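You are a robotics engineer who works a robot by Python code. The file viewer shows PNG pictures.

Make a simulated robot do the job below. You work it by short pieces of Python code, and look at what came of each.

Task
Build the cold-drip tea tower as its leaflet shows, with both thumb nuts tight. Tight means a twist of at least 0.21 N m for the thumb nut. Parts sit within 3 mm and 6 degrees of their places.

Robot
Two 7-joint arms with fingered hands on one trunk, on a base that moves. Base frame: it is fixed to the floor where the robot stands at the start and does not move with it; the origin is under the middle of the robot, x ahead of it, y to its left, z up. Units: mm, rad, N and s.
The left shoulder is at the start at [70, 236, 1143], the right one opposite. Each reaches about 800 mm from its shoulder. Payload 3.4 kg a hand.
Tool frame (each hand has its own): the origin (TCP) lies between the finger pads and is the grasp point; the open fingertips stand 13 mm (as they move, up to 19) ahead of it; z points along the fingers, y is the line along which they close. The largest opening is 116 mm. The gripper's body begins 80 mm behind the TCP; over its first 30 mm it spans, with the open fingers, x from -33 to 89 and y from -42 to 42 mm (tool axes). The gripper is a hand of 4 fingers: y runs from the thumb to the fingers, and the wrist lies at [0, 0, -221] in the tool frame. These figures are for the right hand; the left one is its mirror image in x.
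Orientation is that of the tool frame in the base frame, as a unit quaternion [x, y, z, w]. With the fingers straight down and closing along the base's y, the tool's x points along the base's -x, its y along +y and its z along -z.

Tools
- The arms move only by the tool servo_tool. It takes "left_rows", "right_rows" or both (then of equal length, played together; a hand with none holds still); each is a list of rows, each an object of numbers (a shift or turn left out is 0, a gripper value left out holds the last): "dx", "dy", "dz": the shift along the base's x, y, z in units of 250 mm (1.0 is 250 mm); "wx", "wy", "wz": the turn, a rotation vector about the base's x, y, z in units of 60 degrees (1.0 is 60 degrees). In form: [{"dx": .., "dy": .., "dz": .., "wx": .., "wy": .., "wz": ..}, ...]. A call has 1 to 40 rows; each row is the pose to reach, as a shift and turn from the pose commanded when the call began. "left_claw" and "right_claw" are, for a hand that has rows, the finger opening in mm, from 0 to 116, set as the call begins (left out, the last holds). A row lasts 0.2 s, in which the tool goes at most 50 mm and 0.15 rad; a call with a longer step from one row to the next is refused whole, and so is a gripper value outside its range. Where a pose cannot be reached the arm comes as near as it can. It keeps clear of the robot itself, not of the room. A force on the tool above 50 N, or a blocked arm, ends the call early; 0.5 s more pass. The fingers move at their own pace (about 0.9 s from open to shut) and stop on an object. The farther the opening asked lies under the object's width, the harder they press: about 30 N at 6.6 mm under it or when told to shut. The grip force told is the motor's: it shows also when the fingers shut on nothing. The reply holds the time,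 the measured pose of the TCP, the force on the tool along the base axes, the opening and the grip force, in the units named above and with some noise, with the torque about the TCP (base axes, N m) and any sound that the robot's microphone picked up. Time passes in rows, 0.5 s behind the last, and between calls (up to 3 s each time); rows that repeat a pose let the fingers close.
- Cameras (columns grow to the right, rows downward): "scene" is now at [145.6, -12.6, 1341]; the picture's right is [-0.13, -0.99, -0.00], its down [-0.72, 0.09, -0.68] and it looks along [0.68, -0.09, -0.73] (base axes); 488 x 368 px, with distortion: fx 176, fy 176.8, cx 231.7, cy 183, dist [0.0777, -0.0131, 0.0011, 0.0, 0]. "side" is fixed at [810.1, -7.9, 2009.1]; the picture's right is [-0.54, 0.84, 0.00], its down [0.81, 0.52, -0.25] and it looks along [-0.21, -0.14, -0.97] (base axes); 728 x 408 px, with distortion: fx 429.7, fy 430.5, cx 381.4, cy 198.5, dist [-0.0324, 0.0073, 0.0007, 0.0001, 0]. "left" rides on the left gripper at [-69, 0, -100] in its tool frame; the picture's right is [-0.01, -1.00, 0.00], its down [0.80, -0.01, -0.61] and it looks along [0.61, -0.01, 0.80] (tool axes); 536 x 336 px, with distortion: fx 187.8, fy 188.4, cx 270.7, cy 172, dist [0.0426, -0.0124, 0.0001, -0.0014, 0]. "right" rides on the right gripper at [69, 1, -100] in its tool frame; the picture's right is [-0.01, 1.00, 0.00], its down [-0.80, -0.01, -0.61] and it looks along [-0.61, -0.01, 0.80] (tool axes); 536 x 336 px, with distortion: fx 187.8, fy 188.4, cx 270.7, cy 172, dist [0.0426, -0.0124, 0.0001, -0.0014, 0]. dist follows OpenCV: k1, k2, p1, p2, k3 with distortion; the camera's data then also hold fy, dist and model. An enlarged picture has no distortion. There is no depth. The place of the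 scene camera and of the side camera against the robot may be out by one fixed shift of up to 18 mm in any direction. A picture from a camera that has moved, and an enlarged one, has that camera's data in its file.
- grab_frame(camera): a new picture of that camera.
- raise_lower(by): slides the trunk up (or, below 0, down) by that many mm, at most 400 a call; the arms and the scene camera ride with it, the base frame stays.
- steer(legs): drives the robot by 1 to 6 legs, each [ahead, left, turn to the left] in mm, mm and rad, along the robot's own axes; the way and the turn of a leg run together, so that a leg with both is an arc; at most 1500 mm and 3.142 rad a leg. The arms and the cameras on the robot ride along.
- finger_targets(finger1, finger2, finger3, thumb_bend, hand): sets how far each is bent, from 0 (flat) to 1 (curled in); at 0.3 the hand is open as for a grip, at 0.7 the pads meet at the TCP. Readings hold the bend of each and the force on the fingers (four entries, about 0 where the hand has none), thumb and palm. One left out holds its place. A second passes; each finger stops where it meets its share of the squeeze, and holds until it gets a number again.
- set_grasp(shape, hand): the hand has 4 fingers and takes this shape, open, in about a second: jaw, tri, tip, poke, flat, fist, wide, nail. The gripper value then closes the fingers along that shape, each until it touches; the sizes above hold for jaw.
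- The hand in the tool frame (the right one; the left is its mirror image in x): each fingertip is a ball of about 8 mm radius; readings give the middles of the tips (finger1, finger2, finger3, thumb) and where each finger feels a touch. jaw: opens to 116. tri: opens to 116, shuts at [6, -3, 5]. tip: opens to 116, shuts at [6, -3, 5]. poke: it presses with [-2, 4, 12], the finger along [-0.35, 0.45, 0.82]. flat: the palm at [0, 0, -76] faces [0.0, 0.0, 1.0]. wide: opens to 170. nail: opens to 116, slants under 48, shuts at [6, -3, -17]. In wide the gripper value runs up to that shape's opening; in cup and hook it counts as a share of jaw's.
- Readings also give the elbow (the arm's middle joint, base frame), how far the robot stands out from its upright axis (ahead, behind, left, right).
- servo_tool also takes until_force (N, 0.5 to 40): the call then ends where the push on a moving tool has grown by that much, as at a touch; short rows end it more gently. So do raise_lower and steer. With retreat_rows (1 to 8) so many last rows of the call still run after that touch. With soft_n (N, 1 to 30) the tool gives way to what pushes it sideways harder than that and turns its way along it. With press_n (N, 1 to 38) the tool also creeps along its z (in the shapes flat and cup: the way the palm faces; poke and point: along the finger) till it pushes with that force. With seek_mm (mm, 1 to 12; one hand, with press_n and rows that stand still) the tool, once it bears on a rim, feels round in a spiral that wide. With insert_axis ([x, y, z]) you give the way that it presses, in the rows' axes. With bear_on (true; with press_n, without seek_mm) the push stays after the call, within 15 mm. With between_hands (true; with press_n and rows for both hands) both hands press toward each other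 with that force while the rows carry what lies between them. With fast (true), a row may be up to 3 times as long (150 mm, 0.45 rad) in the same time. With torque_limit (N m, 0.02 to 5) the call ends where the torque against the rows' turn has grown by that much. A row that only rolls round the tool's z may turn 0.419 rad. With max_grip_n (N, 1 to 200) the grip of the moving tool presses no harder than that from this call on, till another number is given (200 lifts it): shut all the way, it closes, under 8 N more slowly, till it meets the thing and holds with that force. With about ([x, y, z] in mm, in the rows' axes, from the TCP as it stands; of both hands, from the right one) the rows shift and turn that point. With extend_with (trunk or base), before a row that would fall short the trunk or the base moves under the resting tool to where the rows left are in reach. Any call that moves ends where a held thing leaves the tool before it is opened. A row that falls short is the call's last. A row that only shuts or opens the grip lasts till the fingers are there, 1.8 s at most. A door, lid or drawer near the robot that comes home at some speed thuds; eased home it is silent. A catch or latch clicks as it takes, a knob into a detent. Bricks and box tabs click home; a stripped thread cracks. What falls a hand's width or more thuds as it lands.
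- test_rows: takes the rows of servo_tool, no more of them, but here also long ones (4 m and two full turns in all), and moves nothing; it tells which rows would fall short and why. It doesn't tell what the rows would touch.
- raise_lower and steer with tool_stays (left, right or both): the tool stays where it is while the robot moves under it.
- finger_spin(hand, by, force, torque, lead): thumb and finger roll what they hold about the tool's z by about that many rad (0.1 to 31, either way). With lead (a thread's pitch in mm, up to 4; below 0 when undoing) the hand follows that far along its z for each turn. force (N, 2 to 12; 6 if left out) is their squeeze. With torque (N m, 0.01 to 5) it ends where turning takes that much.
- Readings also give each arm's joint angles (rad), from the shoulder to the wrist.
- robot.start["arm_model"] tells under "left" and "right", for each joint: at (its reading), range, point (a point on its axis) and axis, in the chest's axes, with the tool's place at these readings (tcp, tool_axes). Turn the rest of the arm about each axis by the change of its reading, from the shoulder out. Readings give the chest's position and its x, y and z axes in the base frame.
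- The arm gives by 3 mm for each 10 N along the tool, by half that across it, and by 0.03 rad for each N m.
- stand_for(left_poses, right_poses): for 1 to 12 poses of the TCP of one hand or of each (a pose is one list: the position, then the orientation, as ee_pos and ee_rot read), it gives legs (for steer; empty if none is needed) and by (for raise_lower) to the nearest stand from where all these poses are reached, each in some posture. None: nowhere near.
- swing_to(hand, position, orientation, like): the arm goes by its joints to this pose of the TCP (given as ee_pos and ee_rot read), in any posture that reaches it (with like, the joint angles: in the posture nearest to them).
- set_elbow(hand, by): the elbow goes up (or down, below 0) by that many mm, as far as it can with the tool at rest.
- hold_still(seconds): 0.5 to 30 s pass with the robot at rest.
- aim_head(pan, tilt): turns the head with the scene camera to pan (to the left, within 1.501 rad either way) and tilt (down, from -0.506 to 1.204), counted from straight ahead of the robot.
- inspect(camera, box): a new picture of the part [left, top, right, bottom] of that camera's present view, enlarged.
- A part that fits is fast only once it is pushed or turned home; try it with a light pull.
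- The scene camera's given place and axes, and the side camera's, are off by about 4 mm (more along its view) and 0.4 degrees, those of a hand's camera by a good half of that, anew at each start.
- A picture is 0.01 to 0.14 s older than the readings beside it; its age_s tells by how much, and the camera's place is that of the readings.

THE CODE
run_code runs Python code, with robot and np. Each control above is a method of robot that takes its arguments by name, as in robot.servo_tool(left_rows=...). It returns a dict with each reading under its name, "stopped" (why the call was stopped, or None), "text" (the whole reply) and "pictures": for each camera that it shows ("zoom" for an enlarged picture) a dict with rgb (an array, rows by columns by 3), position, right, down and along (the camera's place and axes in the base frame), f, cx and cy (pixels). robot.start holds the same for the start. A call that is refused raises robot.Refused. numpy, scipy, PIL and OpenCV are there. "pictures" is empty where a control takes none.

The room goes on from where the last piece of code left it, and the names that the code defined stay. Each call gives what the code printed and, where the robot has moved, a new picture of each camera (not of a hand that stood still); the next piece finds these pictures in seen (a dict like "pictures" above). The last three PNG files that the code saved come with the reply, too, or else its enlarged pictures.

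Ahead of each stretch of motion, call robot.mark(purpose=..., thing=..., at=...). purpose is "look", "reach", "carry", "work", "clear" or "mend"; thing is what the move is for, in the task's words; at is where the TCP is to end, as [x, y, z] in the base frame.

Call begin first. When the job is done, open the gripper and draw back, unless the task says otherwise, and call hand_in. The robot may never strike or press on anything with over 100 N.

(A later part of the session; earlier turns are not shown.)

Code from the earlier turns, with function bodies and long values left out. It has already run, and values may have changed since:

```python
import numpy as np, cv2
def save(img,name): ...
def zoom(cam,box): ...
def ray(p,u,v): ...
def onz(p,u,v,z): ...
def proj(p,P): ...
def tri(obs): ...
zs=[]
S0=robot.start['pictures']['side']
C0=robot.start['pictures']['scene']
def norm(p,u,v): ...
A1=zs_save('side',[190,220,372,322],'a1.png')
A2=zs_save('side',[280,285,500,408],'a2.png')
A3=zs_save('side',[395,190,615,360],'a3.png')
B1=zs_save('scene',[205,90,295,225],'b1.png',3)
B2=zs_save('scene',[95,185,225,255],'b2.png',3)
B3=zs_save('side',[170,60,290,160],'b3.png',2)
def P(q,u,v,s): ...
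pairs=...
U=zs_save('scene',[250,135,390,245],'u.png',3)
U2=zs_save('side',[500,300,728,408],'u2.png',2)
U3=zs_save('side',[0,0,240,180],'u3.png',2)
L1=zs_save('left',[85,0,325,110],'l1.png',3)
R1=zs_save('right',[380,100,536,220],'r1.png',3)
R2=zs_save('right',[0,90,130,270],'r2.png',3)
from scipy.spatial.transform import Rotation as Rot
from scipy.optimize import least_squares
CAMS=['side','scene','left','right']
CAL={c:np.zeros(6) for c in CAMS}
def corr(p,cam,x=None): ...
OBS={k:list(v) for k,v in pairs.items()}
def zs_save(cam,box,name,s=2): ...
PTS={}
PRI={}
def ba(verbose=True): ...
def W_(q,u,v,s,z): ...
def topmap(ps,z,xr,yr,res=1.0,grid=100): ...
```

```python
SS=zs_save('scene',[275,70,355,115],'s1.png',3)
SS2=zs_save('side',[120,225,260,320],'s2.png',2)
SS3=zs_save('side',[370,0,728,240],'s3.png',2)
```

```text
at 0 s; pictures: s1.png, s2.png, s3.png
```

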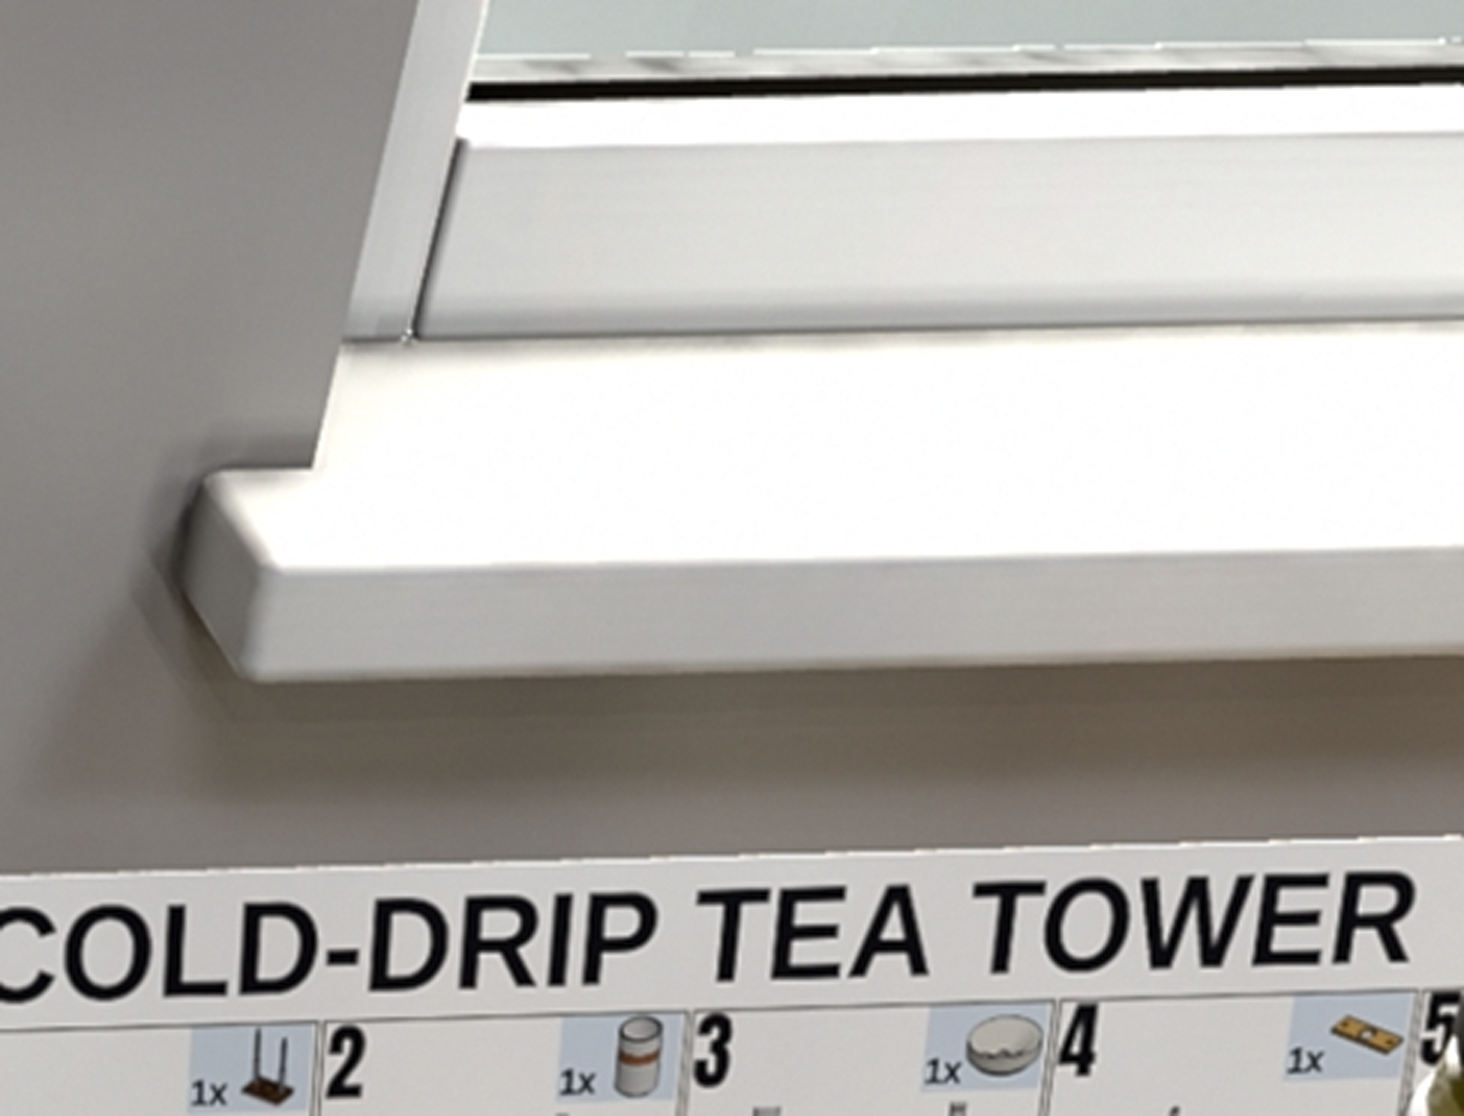

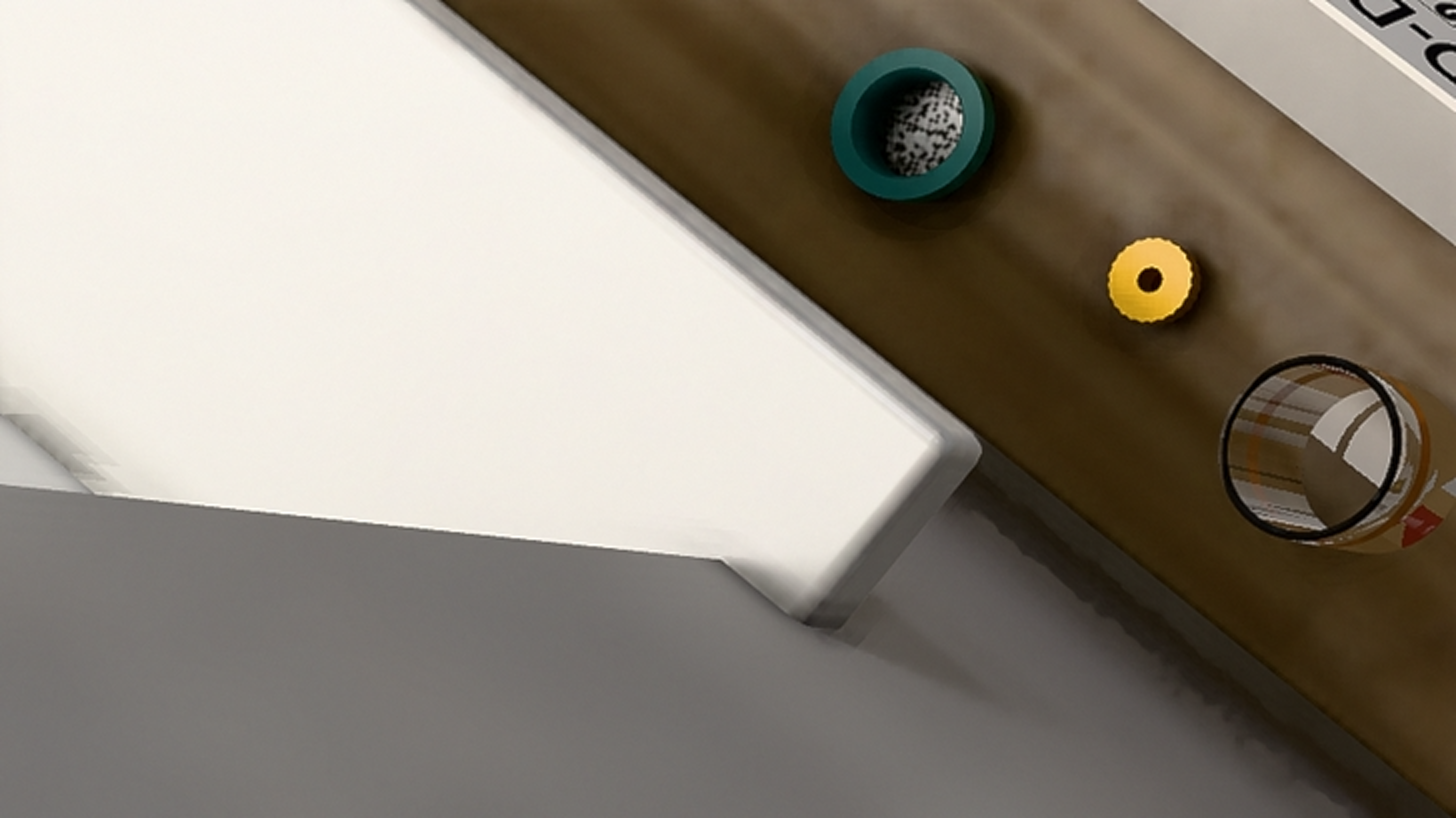

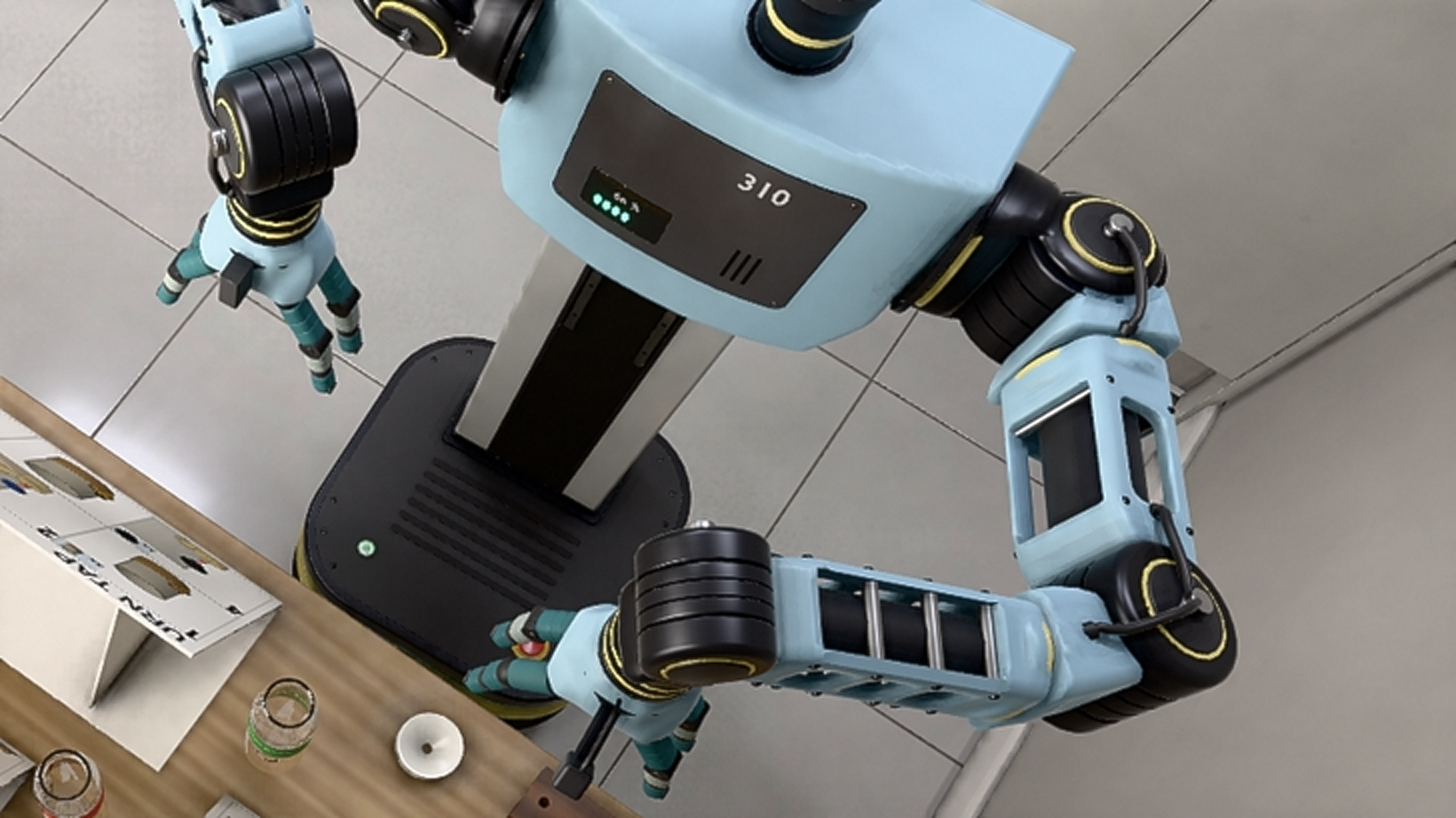

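```python
def T_(*obs): return tri([(corr(p,p['cam']),u,v) for p,u,v in obs])
print('sill top front',T_(P(SS,272,570,3),P(SS2,940,438,2)))
print('sill bot front',T_(P(SS,250,678,3),P(SS2,980,448,2)))
print('wall/reveal',T_(P(SS,313,467,3),P(SS2,724,560,2)))
H1=zs_save('scene',[280,0,488,235],'h1.png',3)
H2=zs_save('scene',[50,0,210,185],'h2.png',3)
H3=zs_save('side',[375,0,465,125],'h3.png',2)
```

```text
sill top front (array([ 963.7, -369.4, 1028.1]), [0.0, 0.0])
sill bot front (array([ 963.5, -368.8, 1002.5]), [0.9, 0.9])
wall/reveal (array([1018.5, -397.5, 1031.1]), [1.1, 1.1])
at 0 s; pictures: h1.png, h2.png, h3.png
```

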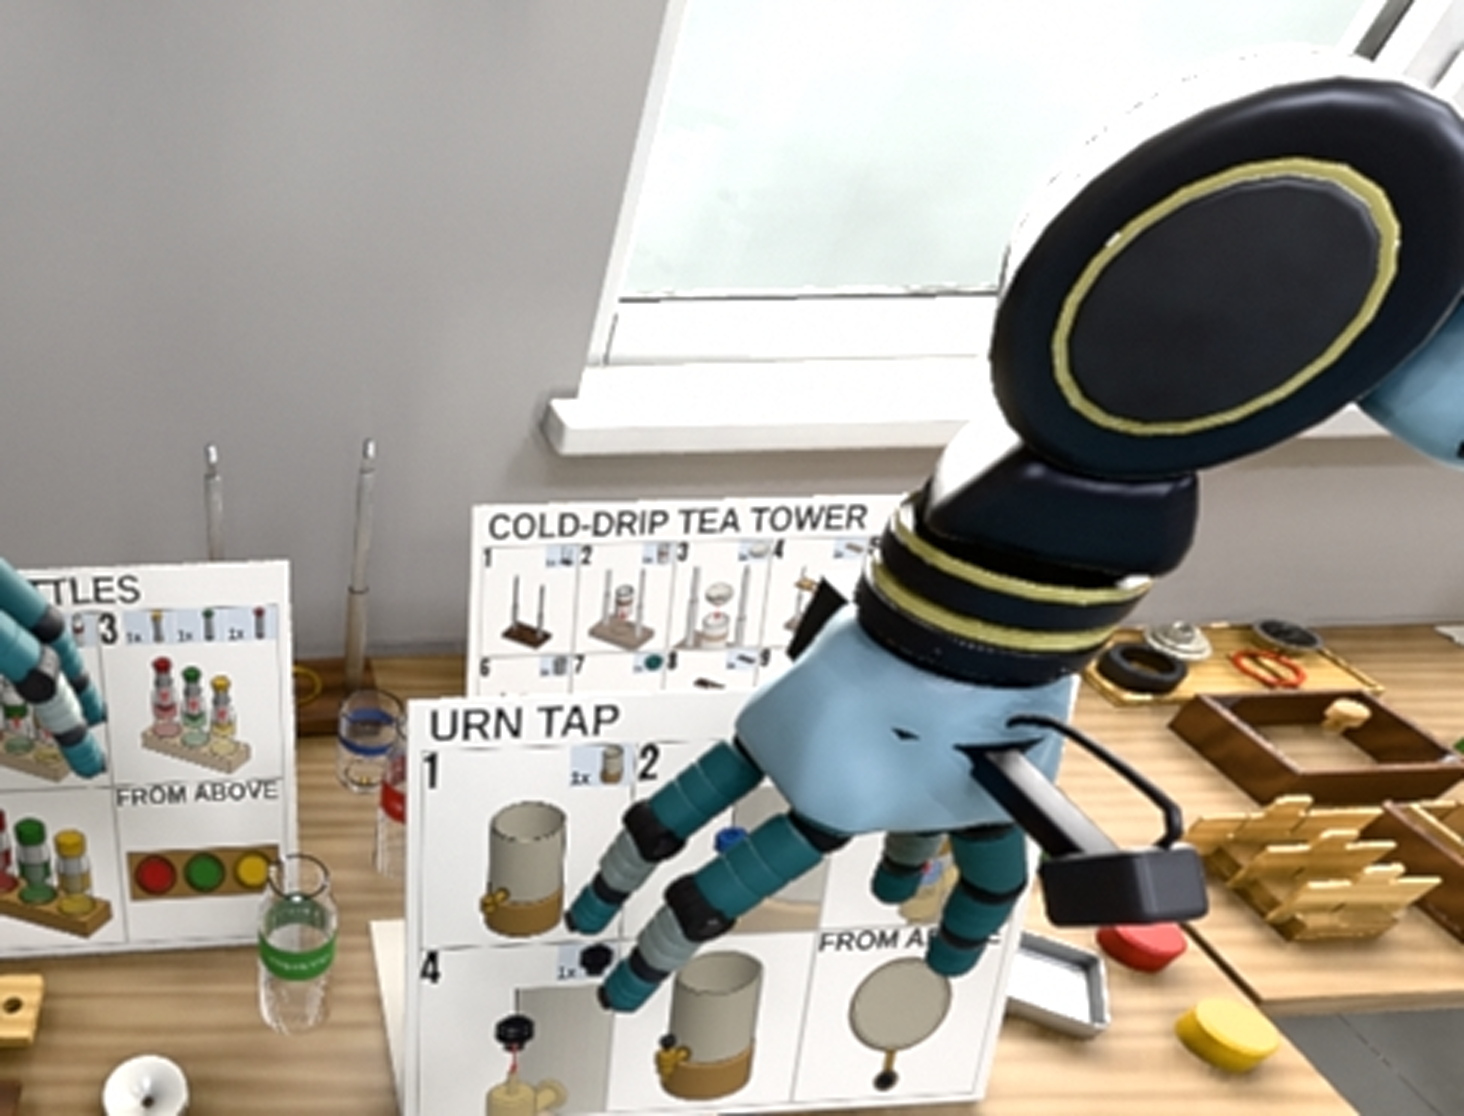

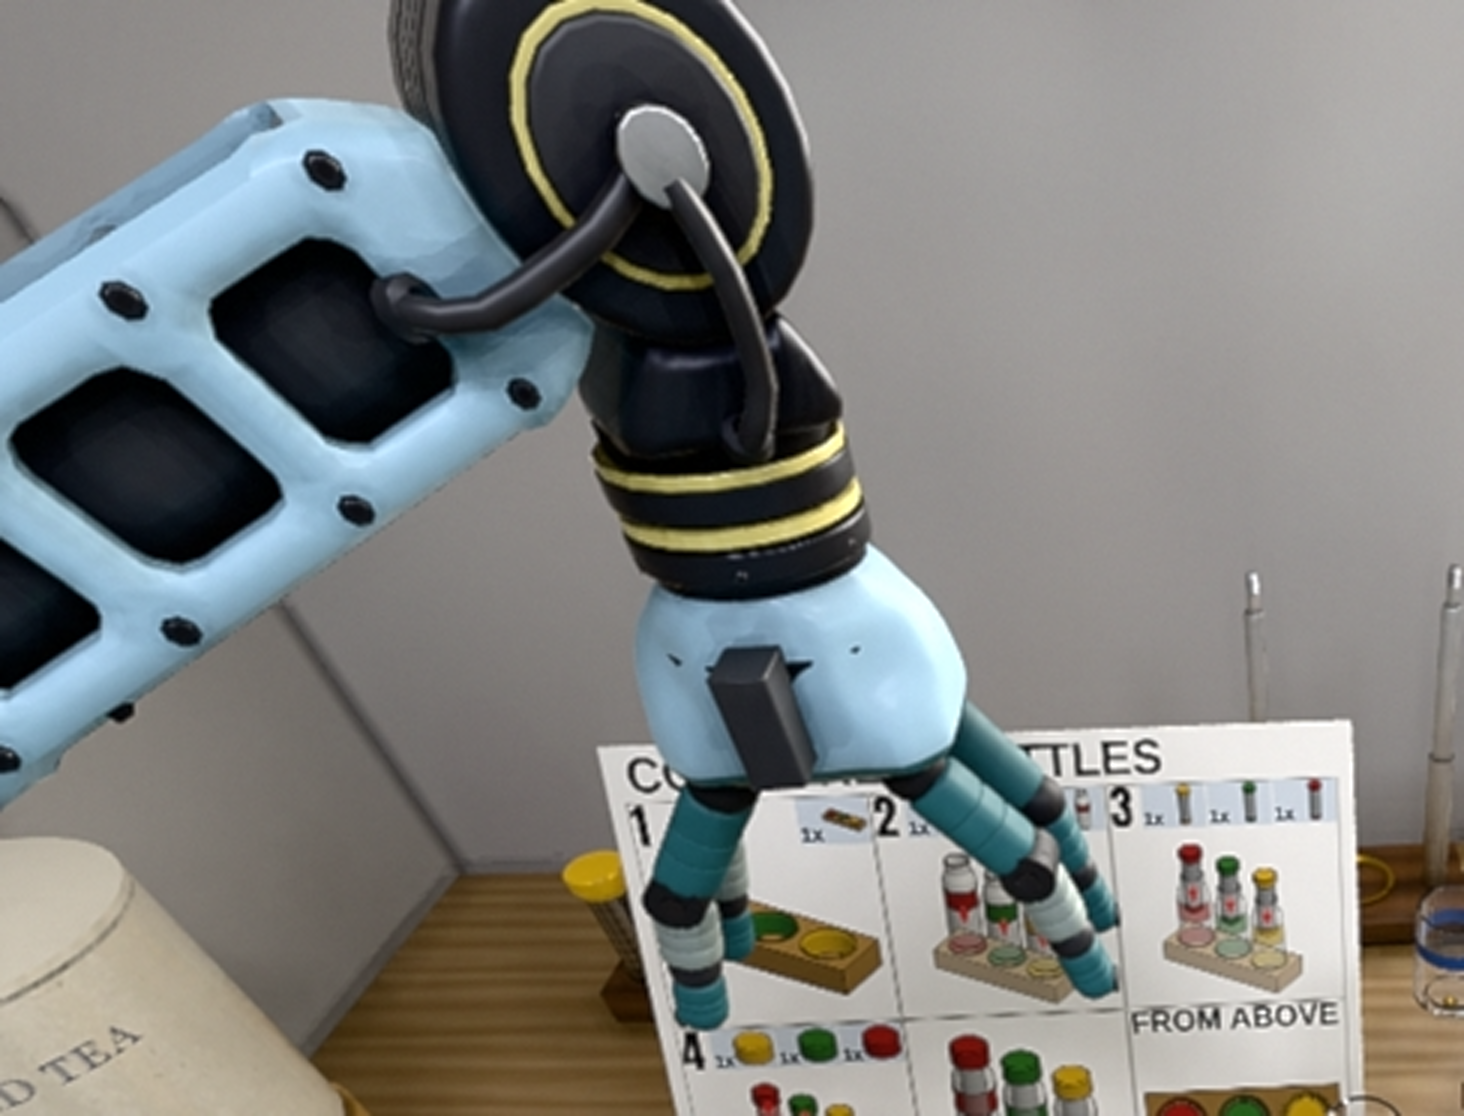

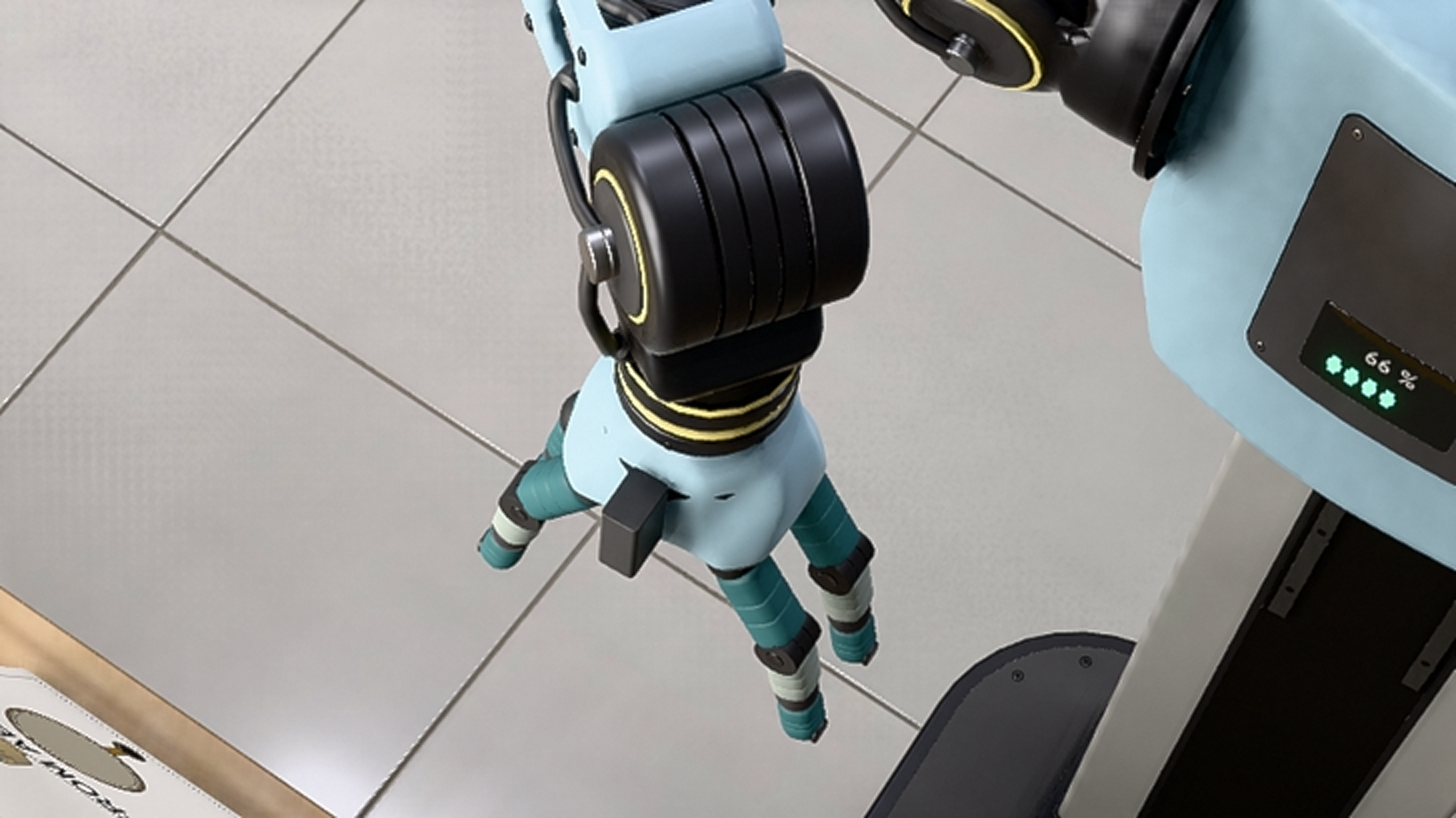

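```python
AM=robot.start['arm_model']; ST=dict(robot.start)
def rotm(ax,a): 
    ax=np.asarray(ax,float);x,y,z=ax/np.linalg.norm(ax);c=np.cos(a);s=np.sin(a);C=1-c
    return np.array([[c+x*x*C,x*y*C-z*s,x*z*C+y*s],[y*x*C+z*s,c+y*y*C,y*z*C-x*s],[z*x*C-y*s,z*y*C+x*s,c+z*z*C]])
def fk(h,q,cp,cR):
    m=AM[h];R=cR.copy();t=np.array(cp,float);pts=[];axs=[]
    for i in range(7):
        p=np.array(m['point'][i]);a=np.array(m['axis'][i])
        pts.append(R@p+t);axs.append(R@a)
        Ri=rotm(a,q[i]-m['at'][i])
        t=t+R@(p-Ri@p);R=R@Ri
    return R@np.array(m['tcp'])+t,R@np.array(m['tool_axes']).T,np.array(pts),np.array(axs)
def chest(r): return np.array(r['chest position']),np.array(r['chest axes']).T
for h in ['left','right']:
    p,R,pts,axs=fk(h,ST[h+'_joint angles'],*chest(ST)); print(h,p,ST[h+'_ee_pos']);print(pts, np.linalg.norm(pts[3]-pts[1]),np.linalg.norm(pts[5]-pts[3]))
def toolpose(r,h): return np.array(r[h+'_ee_pos']),Rot.from_quat(r[h+'_ee_rot']).as_matrix()
def onplane(q,u,v,s,p0,n):
    p,u,v=P(q,u,v,s);o,d=ray(corr(p,p['cam']),u,v);return o+d*((p0-o)@n)/(d@n)
p,R=toolpose(ST,'right')
for uv in [(612,514),(618,572)]: print('stub',R.T@(onplane(H3,*uv,2,p,R[:,1])-p))
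def circ(c,a,r,n=40):
    a=a/np.linalg.norm(a);u=np.cross(a,[0.3,0.5,0.8]);u/=np.linalg.norm(u);v=np.cross(a,u);t=np.linspace(0,2*np.pi,n)
    return c+r*(np.outer(np.cos(t),u)+np.outer(np.sin(t),v))
def overlay(q,polys,s,name,col=(255,0,0),th=1,im=None):
    if im is None: im=cv2.resize(q['rgb'],None,fx=s,fy=s,interpolation=cv2.INTER_CUBIC).copy()
    c=corr(q,q['cam'])
    for pl in polys:
        uv=(proj(c,np.atleast_2d(pl))+0.5)*s-0.5
        if len(uv)==1: cv2.drawMarker(im,tuple(int(round(a)) for a in uv[0]),col,cv2.MARKER_CROSS,12,th)
        else: cv2.polylines(im,[np.round(uv*8).astype(np.int32)],False,col,th,cv2.LINE_AA,3)
    if name: save(im,name)
    return im
for h,q,s,nm in [('right',H3,2,'o1.png'),('left',SS3,2,'o2.png'),('left',H2,3,'o3.png')]:
    p,R=toolpose(ST,h);p2,R2_,pts,axs=fk(h,ST[h+'_joint angles'],*chest(ST));pts=pts+(p-p2)
    pl=[circ(pts[5]+axs[5]*k,axs[5],42) for k in(-38,38)]+[circ(p+R[:,2]*z,R[:,2],32) for z in(-125,-155)]
    fa=(pts[3]-pts[5])/np.linalg.norm(pts[3]-pts[5])
    pl+=[circ(pts[5]+fa*k,fa,45) for k in(60,200)]+[circ(pts[3]+axs[3]*k,axs[3],50) for k in(-45,45)]
    pl+=[(p+R@np.array(t))[None] for t in ST[h+'_fingertips']]
    overlay(q,pl,s,nm)
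```

```text
left [ 482.1  109.7 1095.1] [485.6, 109.5, 1093.2]
[[  69.   168.3 1144.2]
 [  69.   235.2 1144.2]
 [ 140.   273.7 1158.8]
 [ 316.7  339.2 1203. ]
 [ 385.7  276.2 1242.2]
 [ 481.7  109.3 1316.5]
 [ 481.8  109.4 1261.5]] 275.02471825123706 304.93646641539146
right [ 342.4 -223.5 1079.3] [345.8, -223.4, 1076.6]
[[  69.  -170.1 1144.1]
 [  69.  -237.  1144.2]
 [  81.8 -303.8 1190. ]
 [ 136.7 -449.  1305.7]
 [ 214.7 -385.4 1316.5]
 [ 341.7 -223.5 1300.8]
 [ 341.9 -223.5 1245.8]] 274.939092615816 304.8024449361637
stub [ -60.8   -0.  -137.6]
stub [-52.3  -0.  -87.7]
at 0 s; pictures: o1.png, o2.png, o3.png
```

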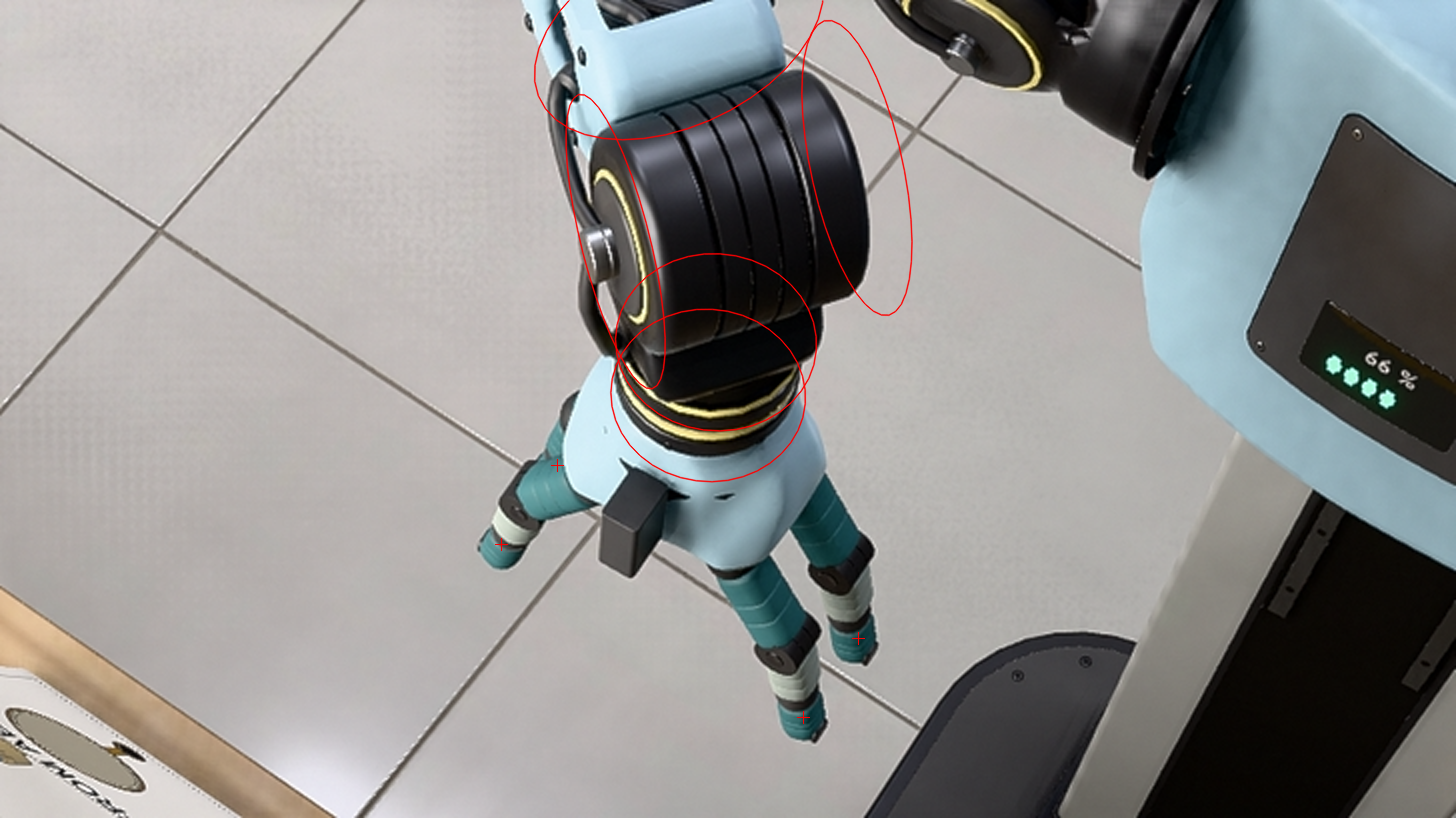

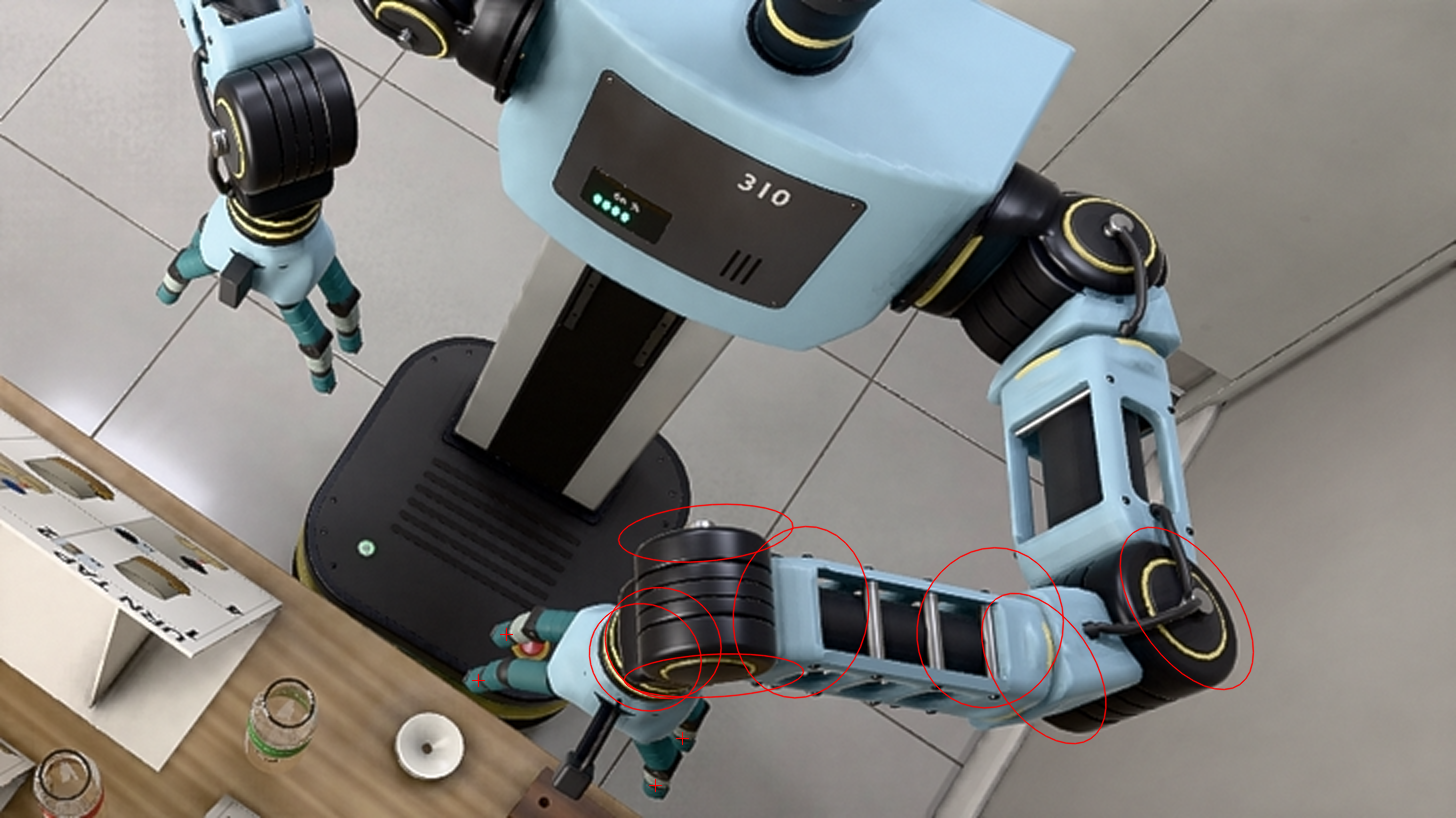

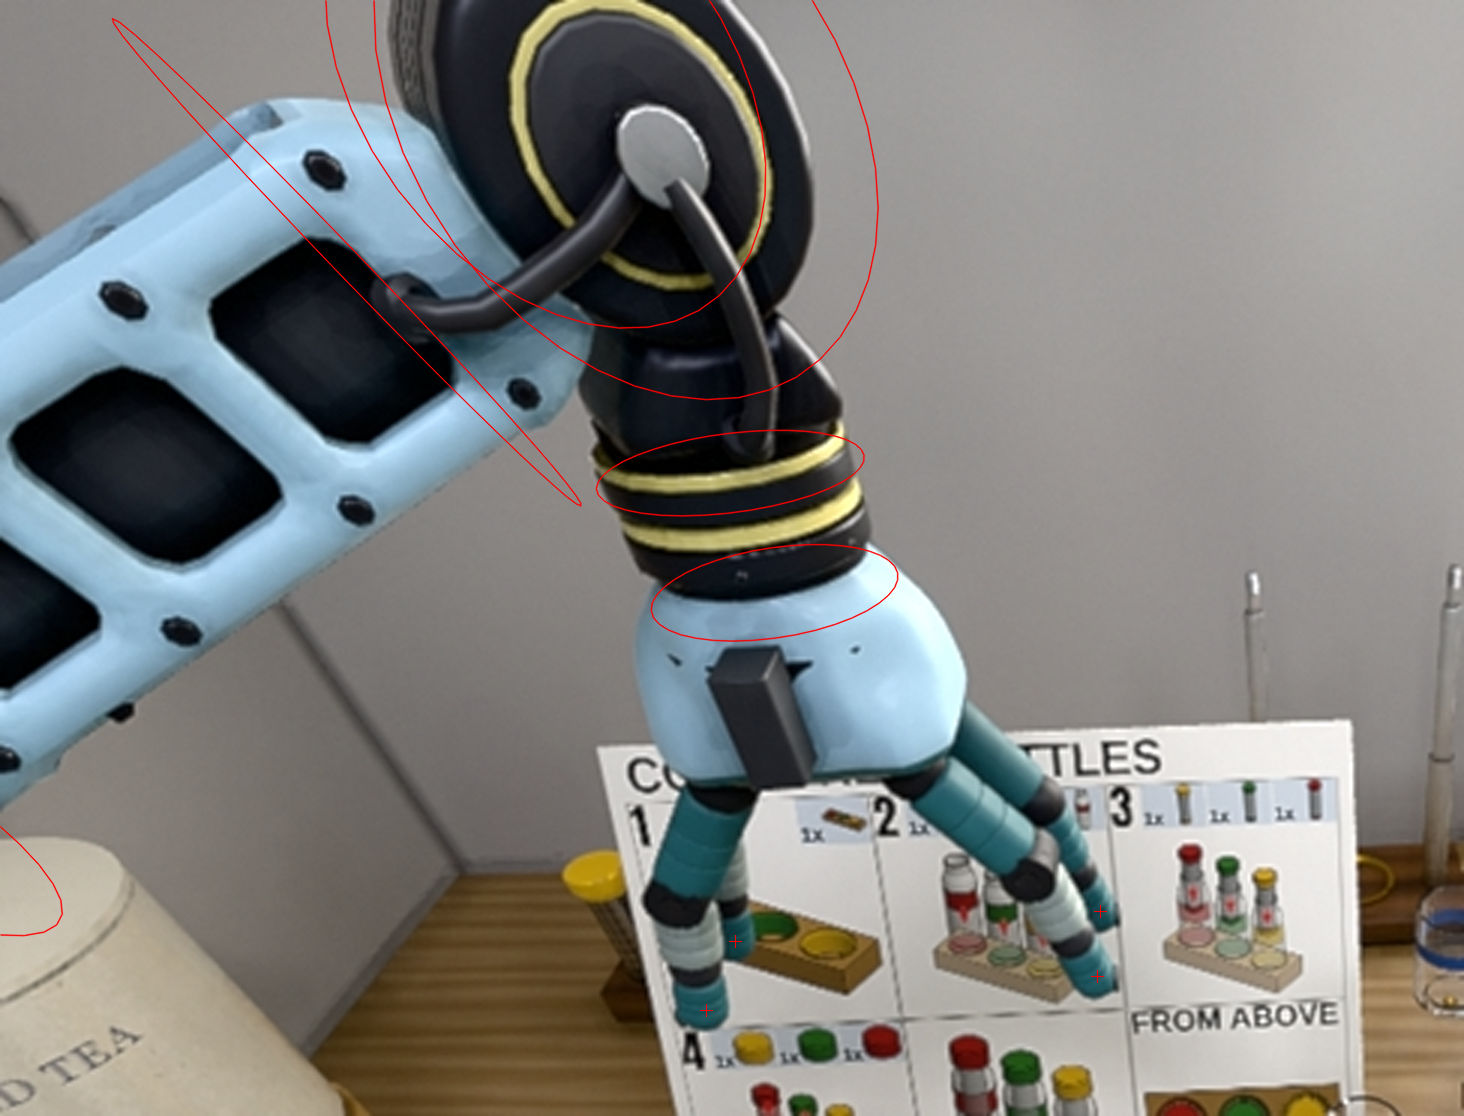

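```python
L2=zs_save('left',[200,90,380,300],'l2.png',3)
C2=zs_save('scene',[0,240,488,368],'c2.png',3)
A4=zs_save('side',[345,305,425,385],'a4.png',2)
```

```text
at 0 s; pictures: l2.png, c2.png, a4.png
```

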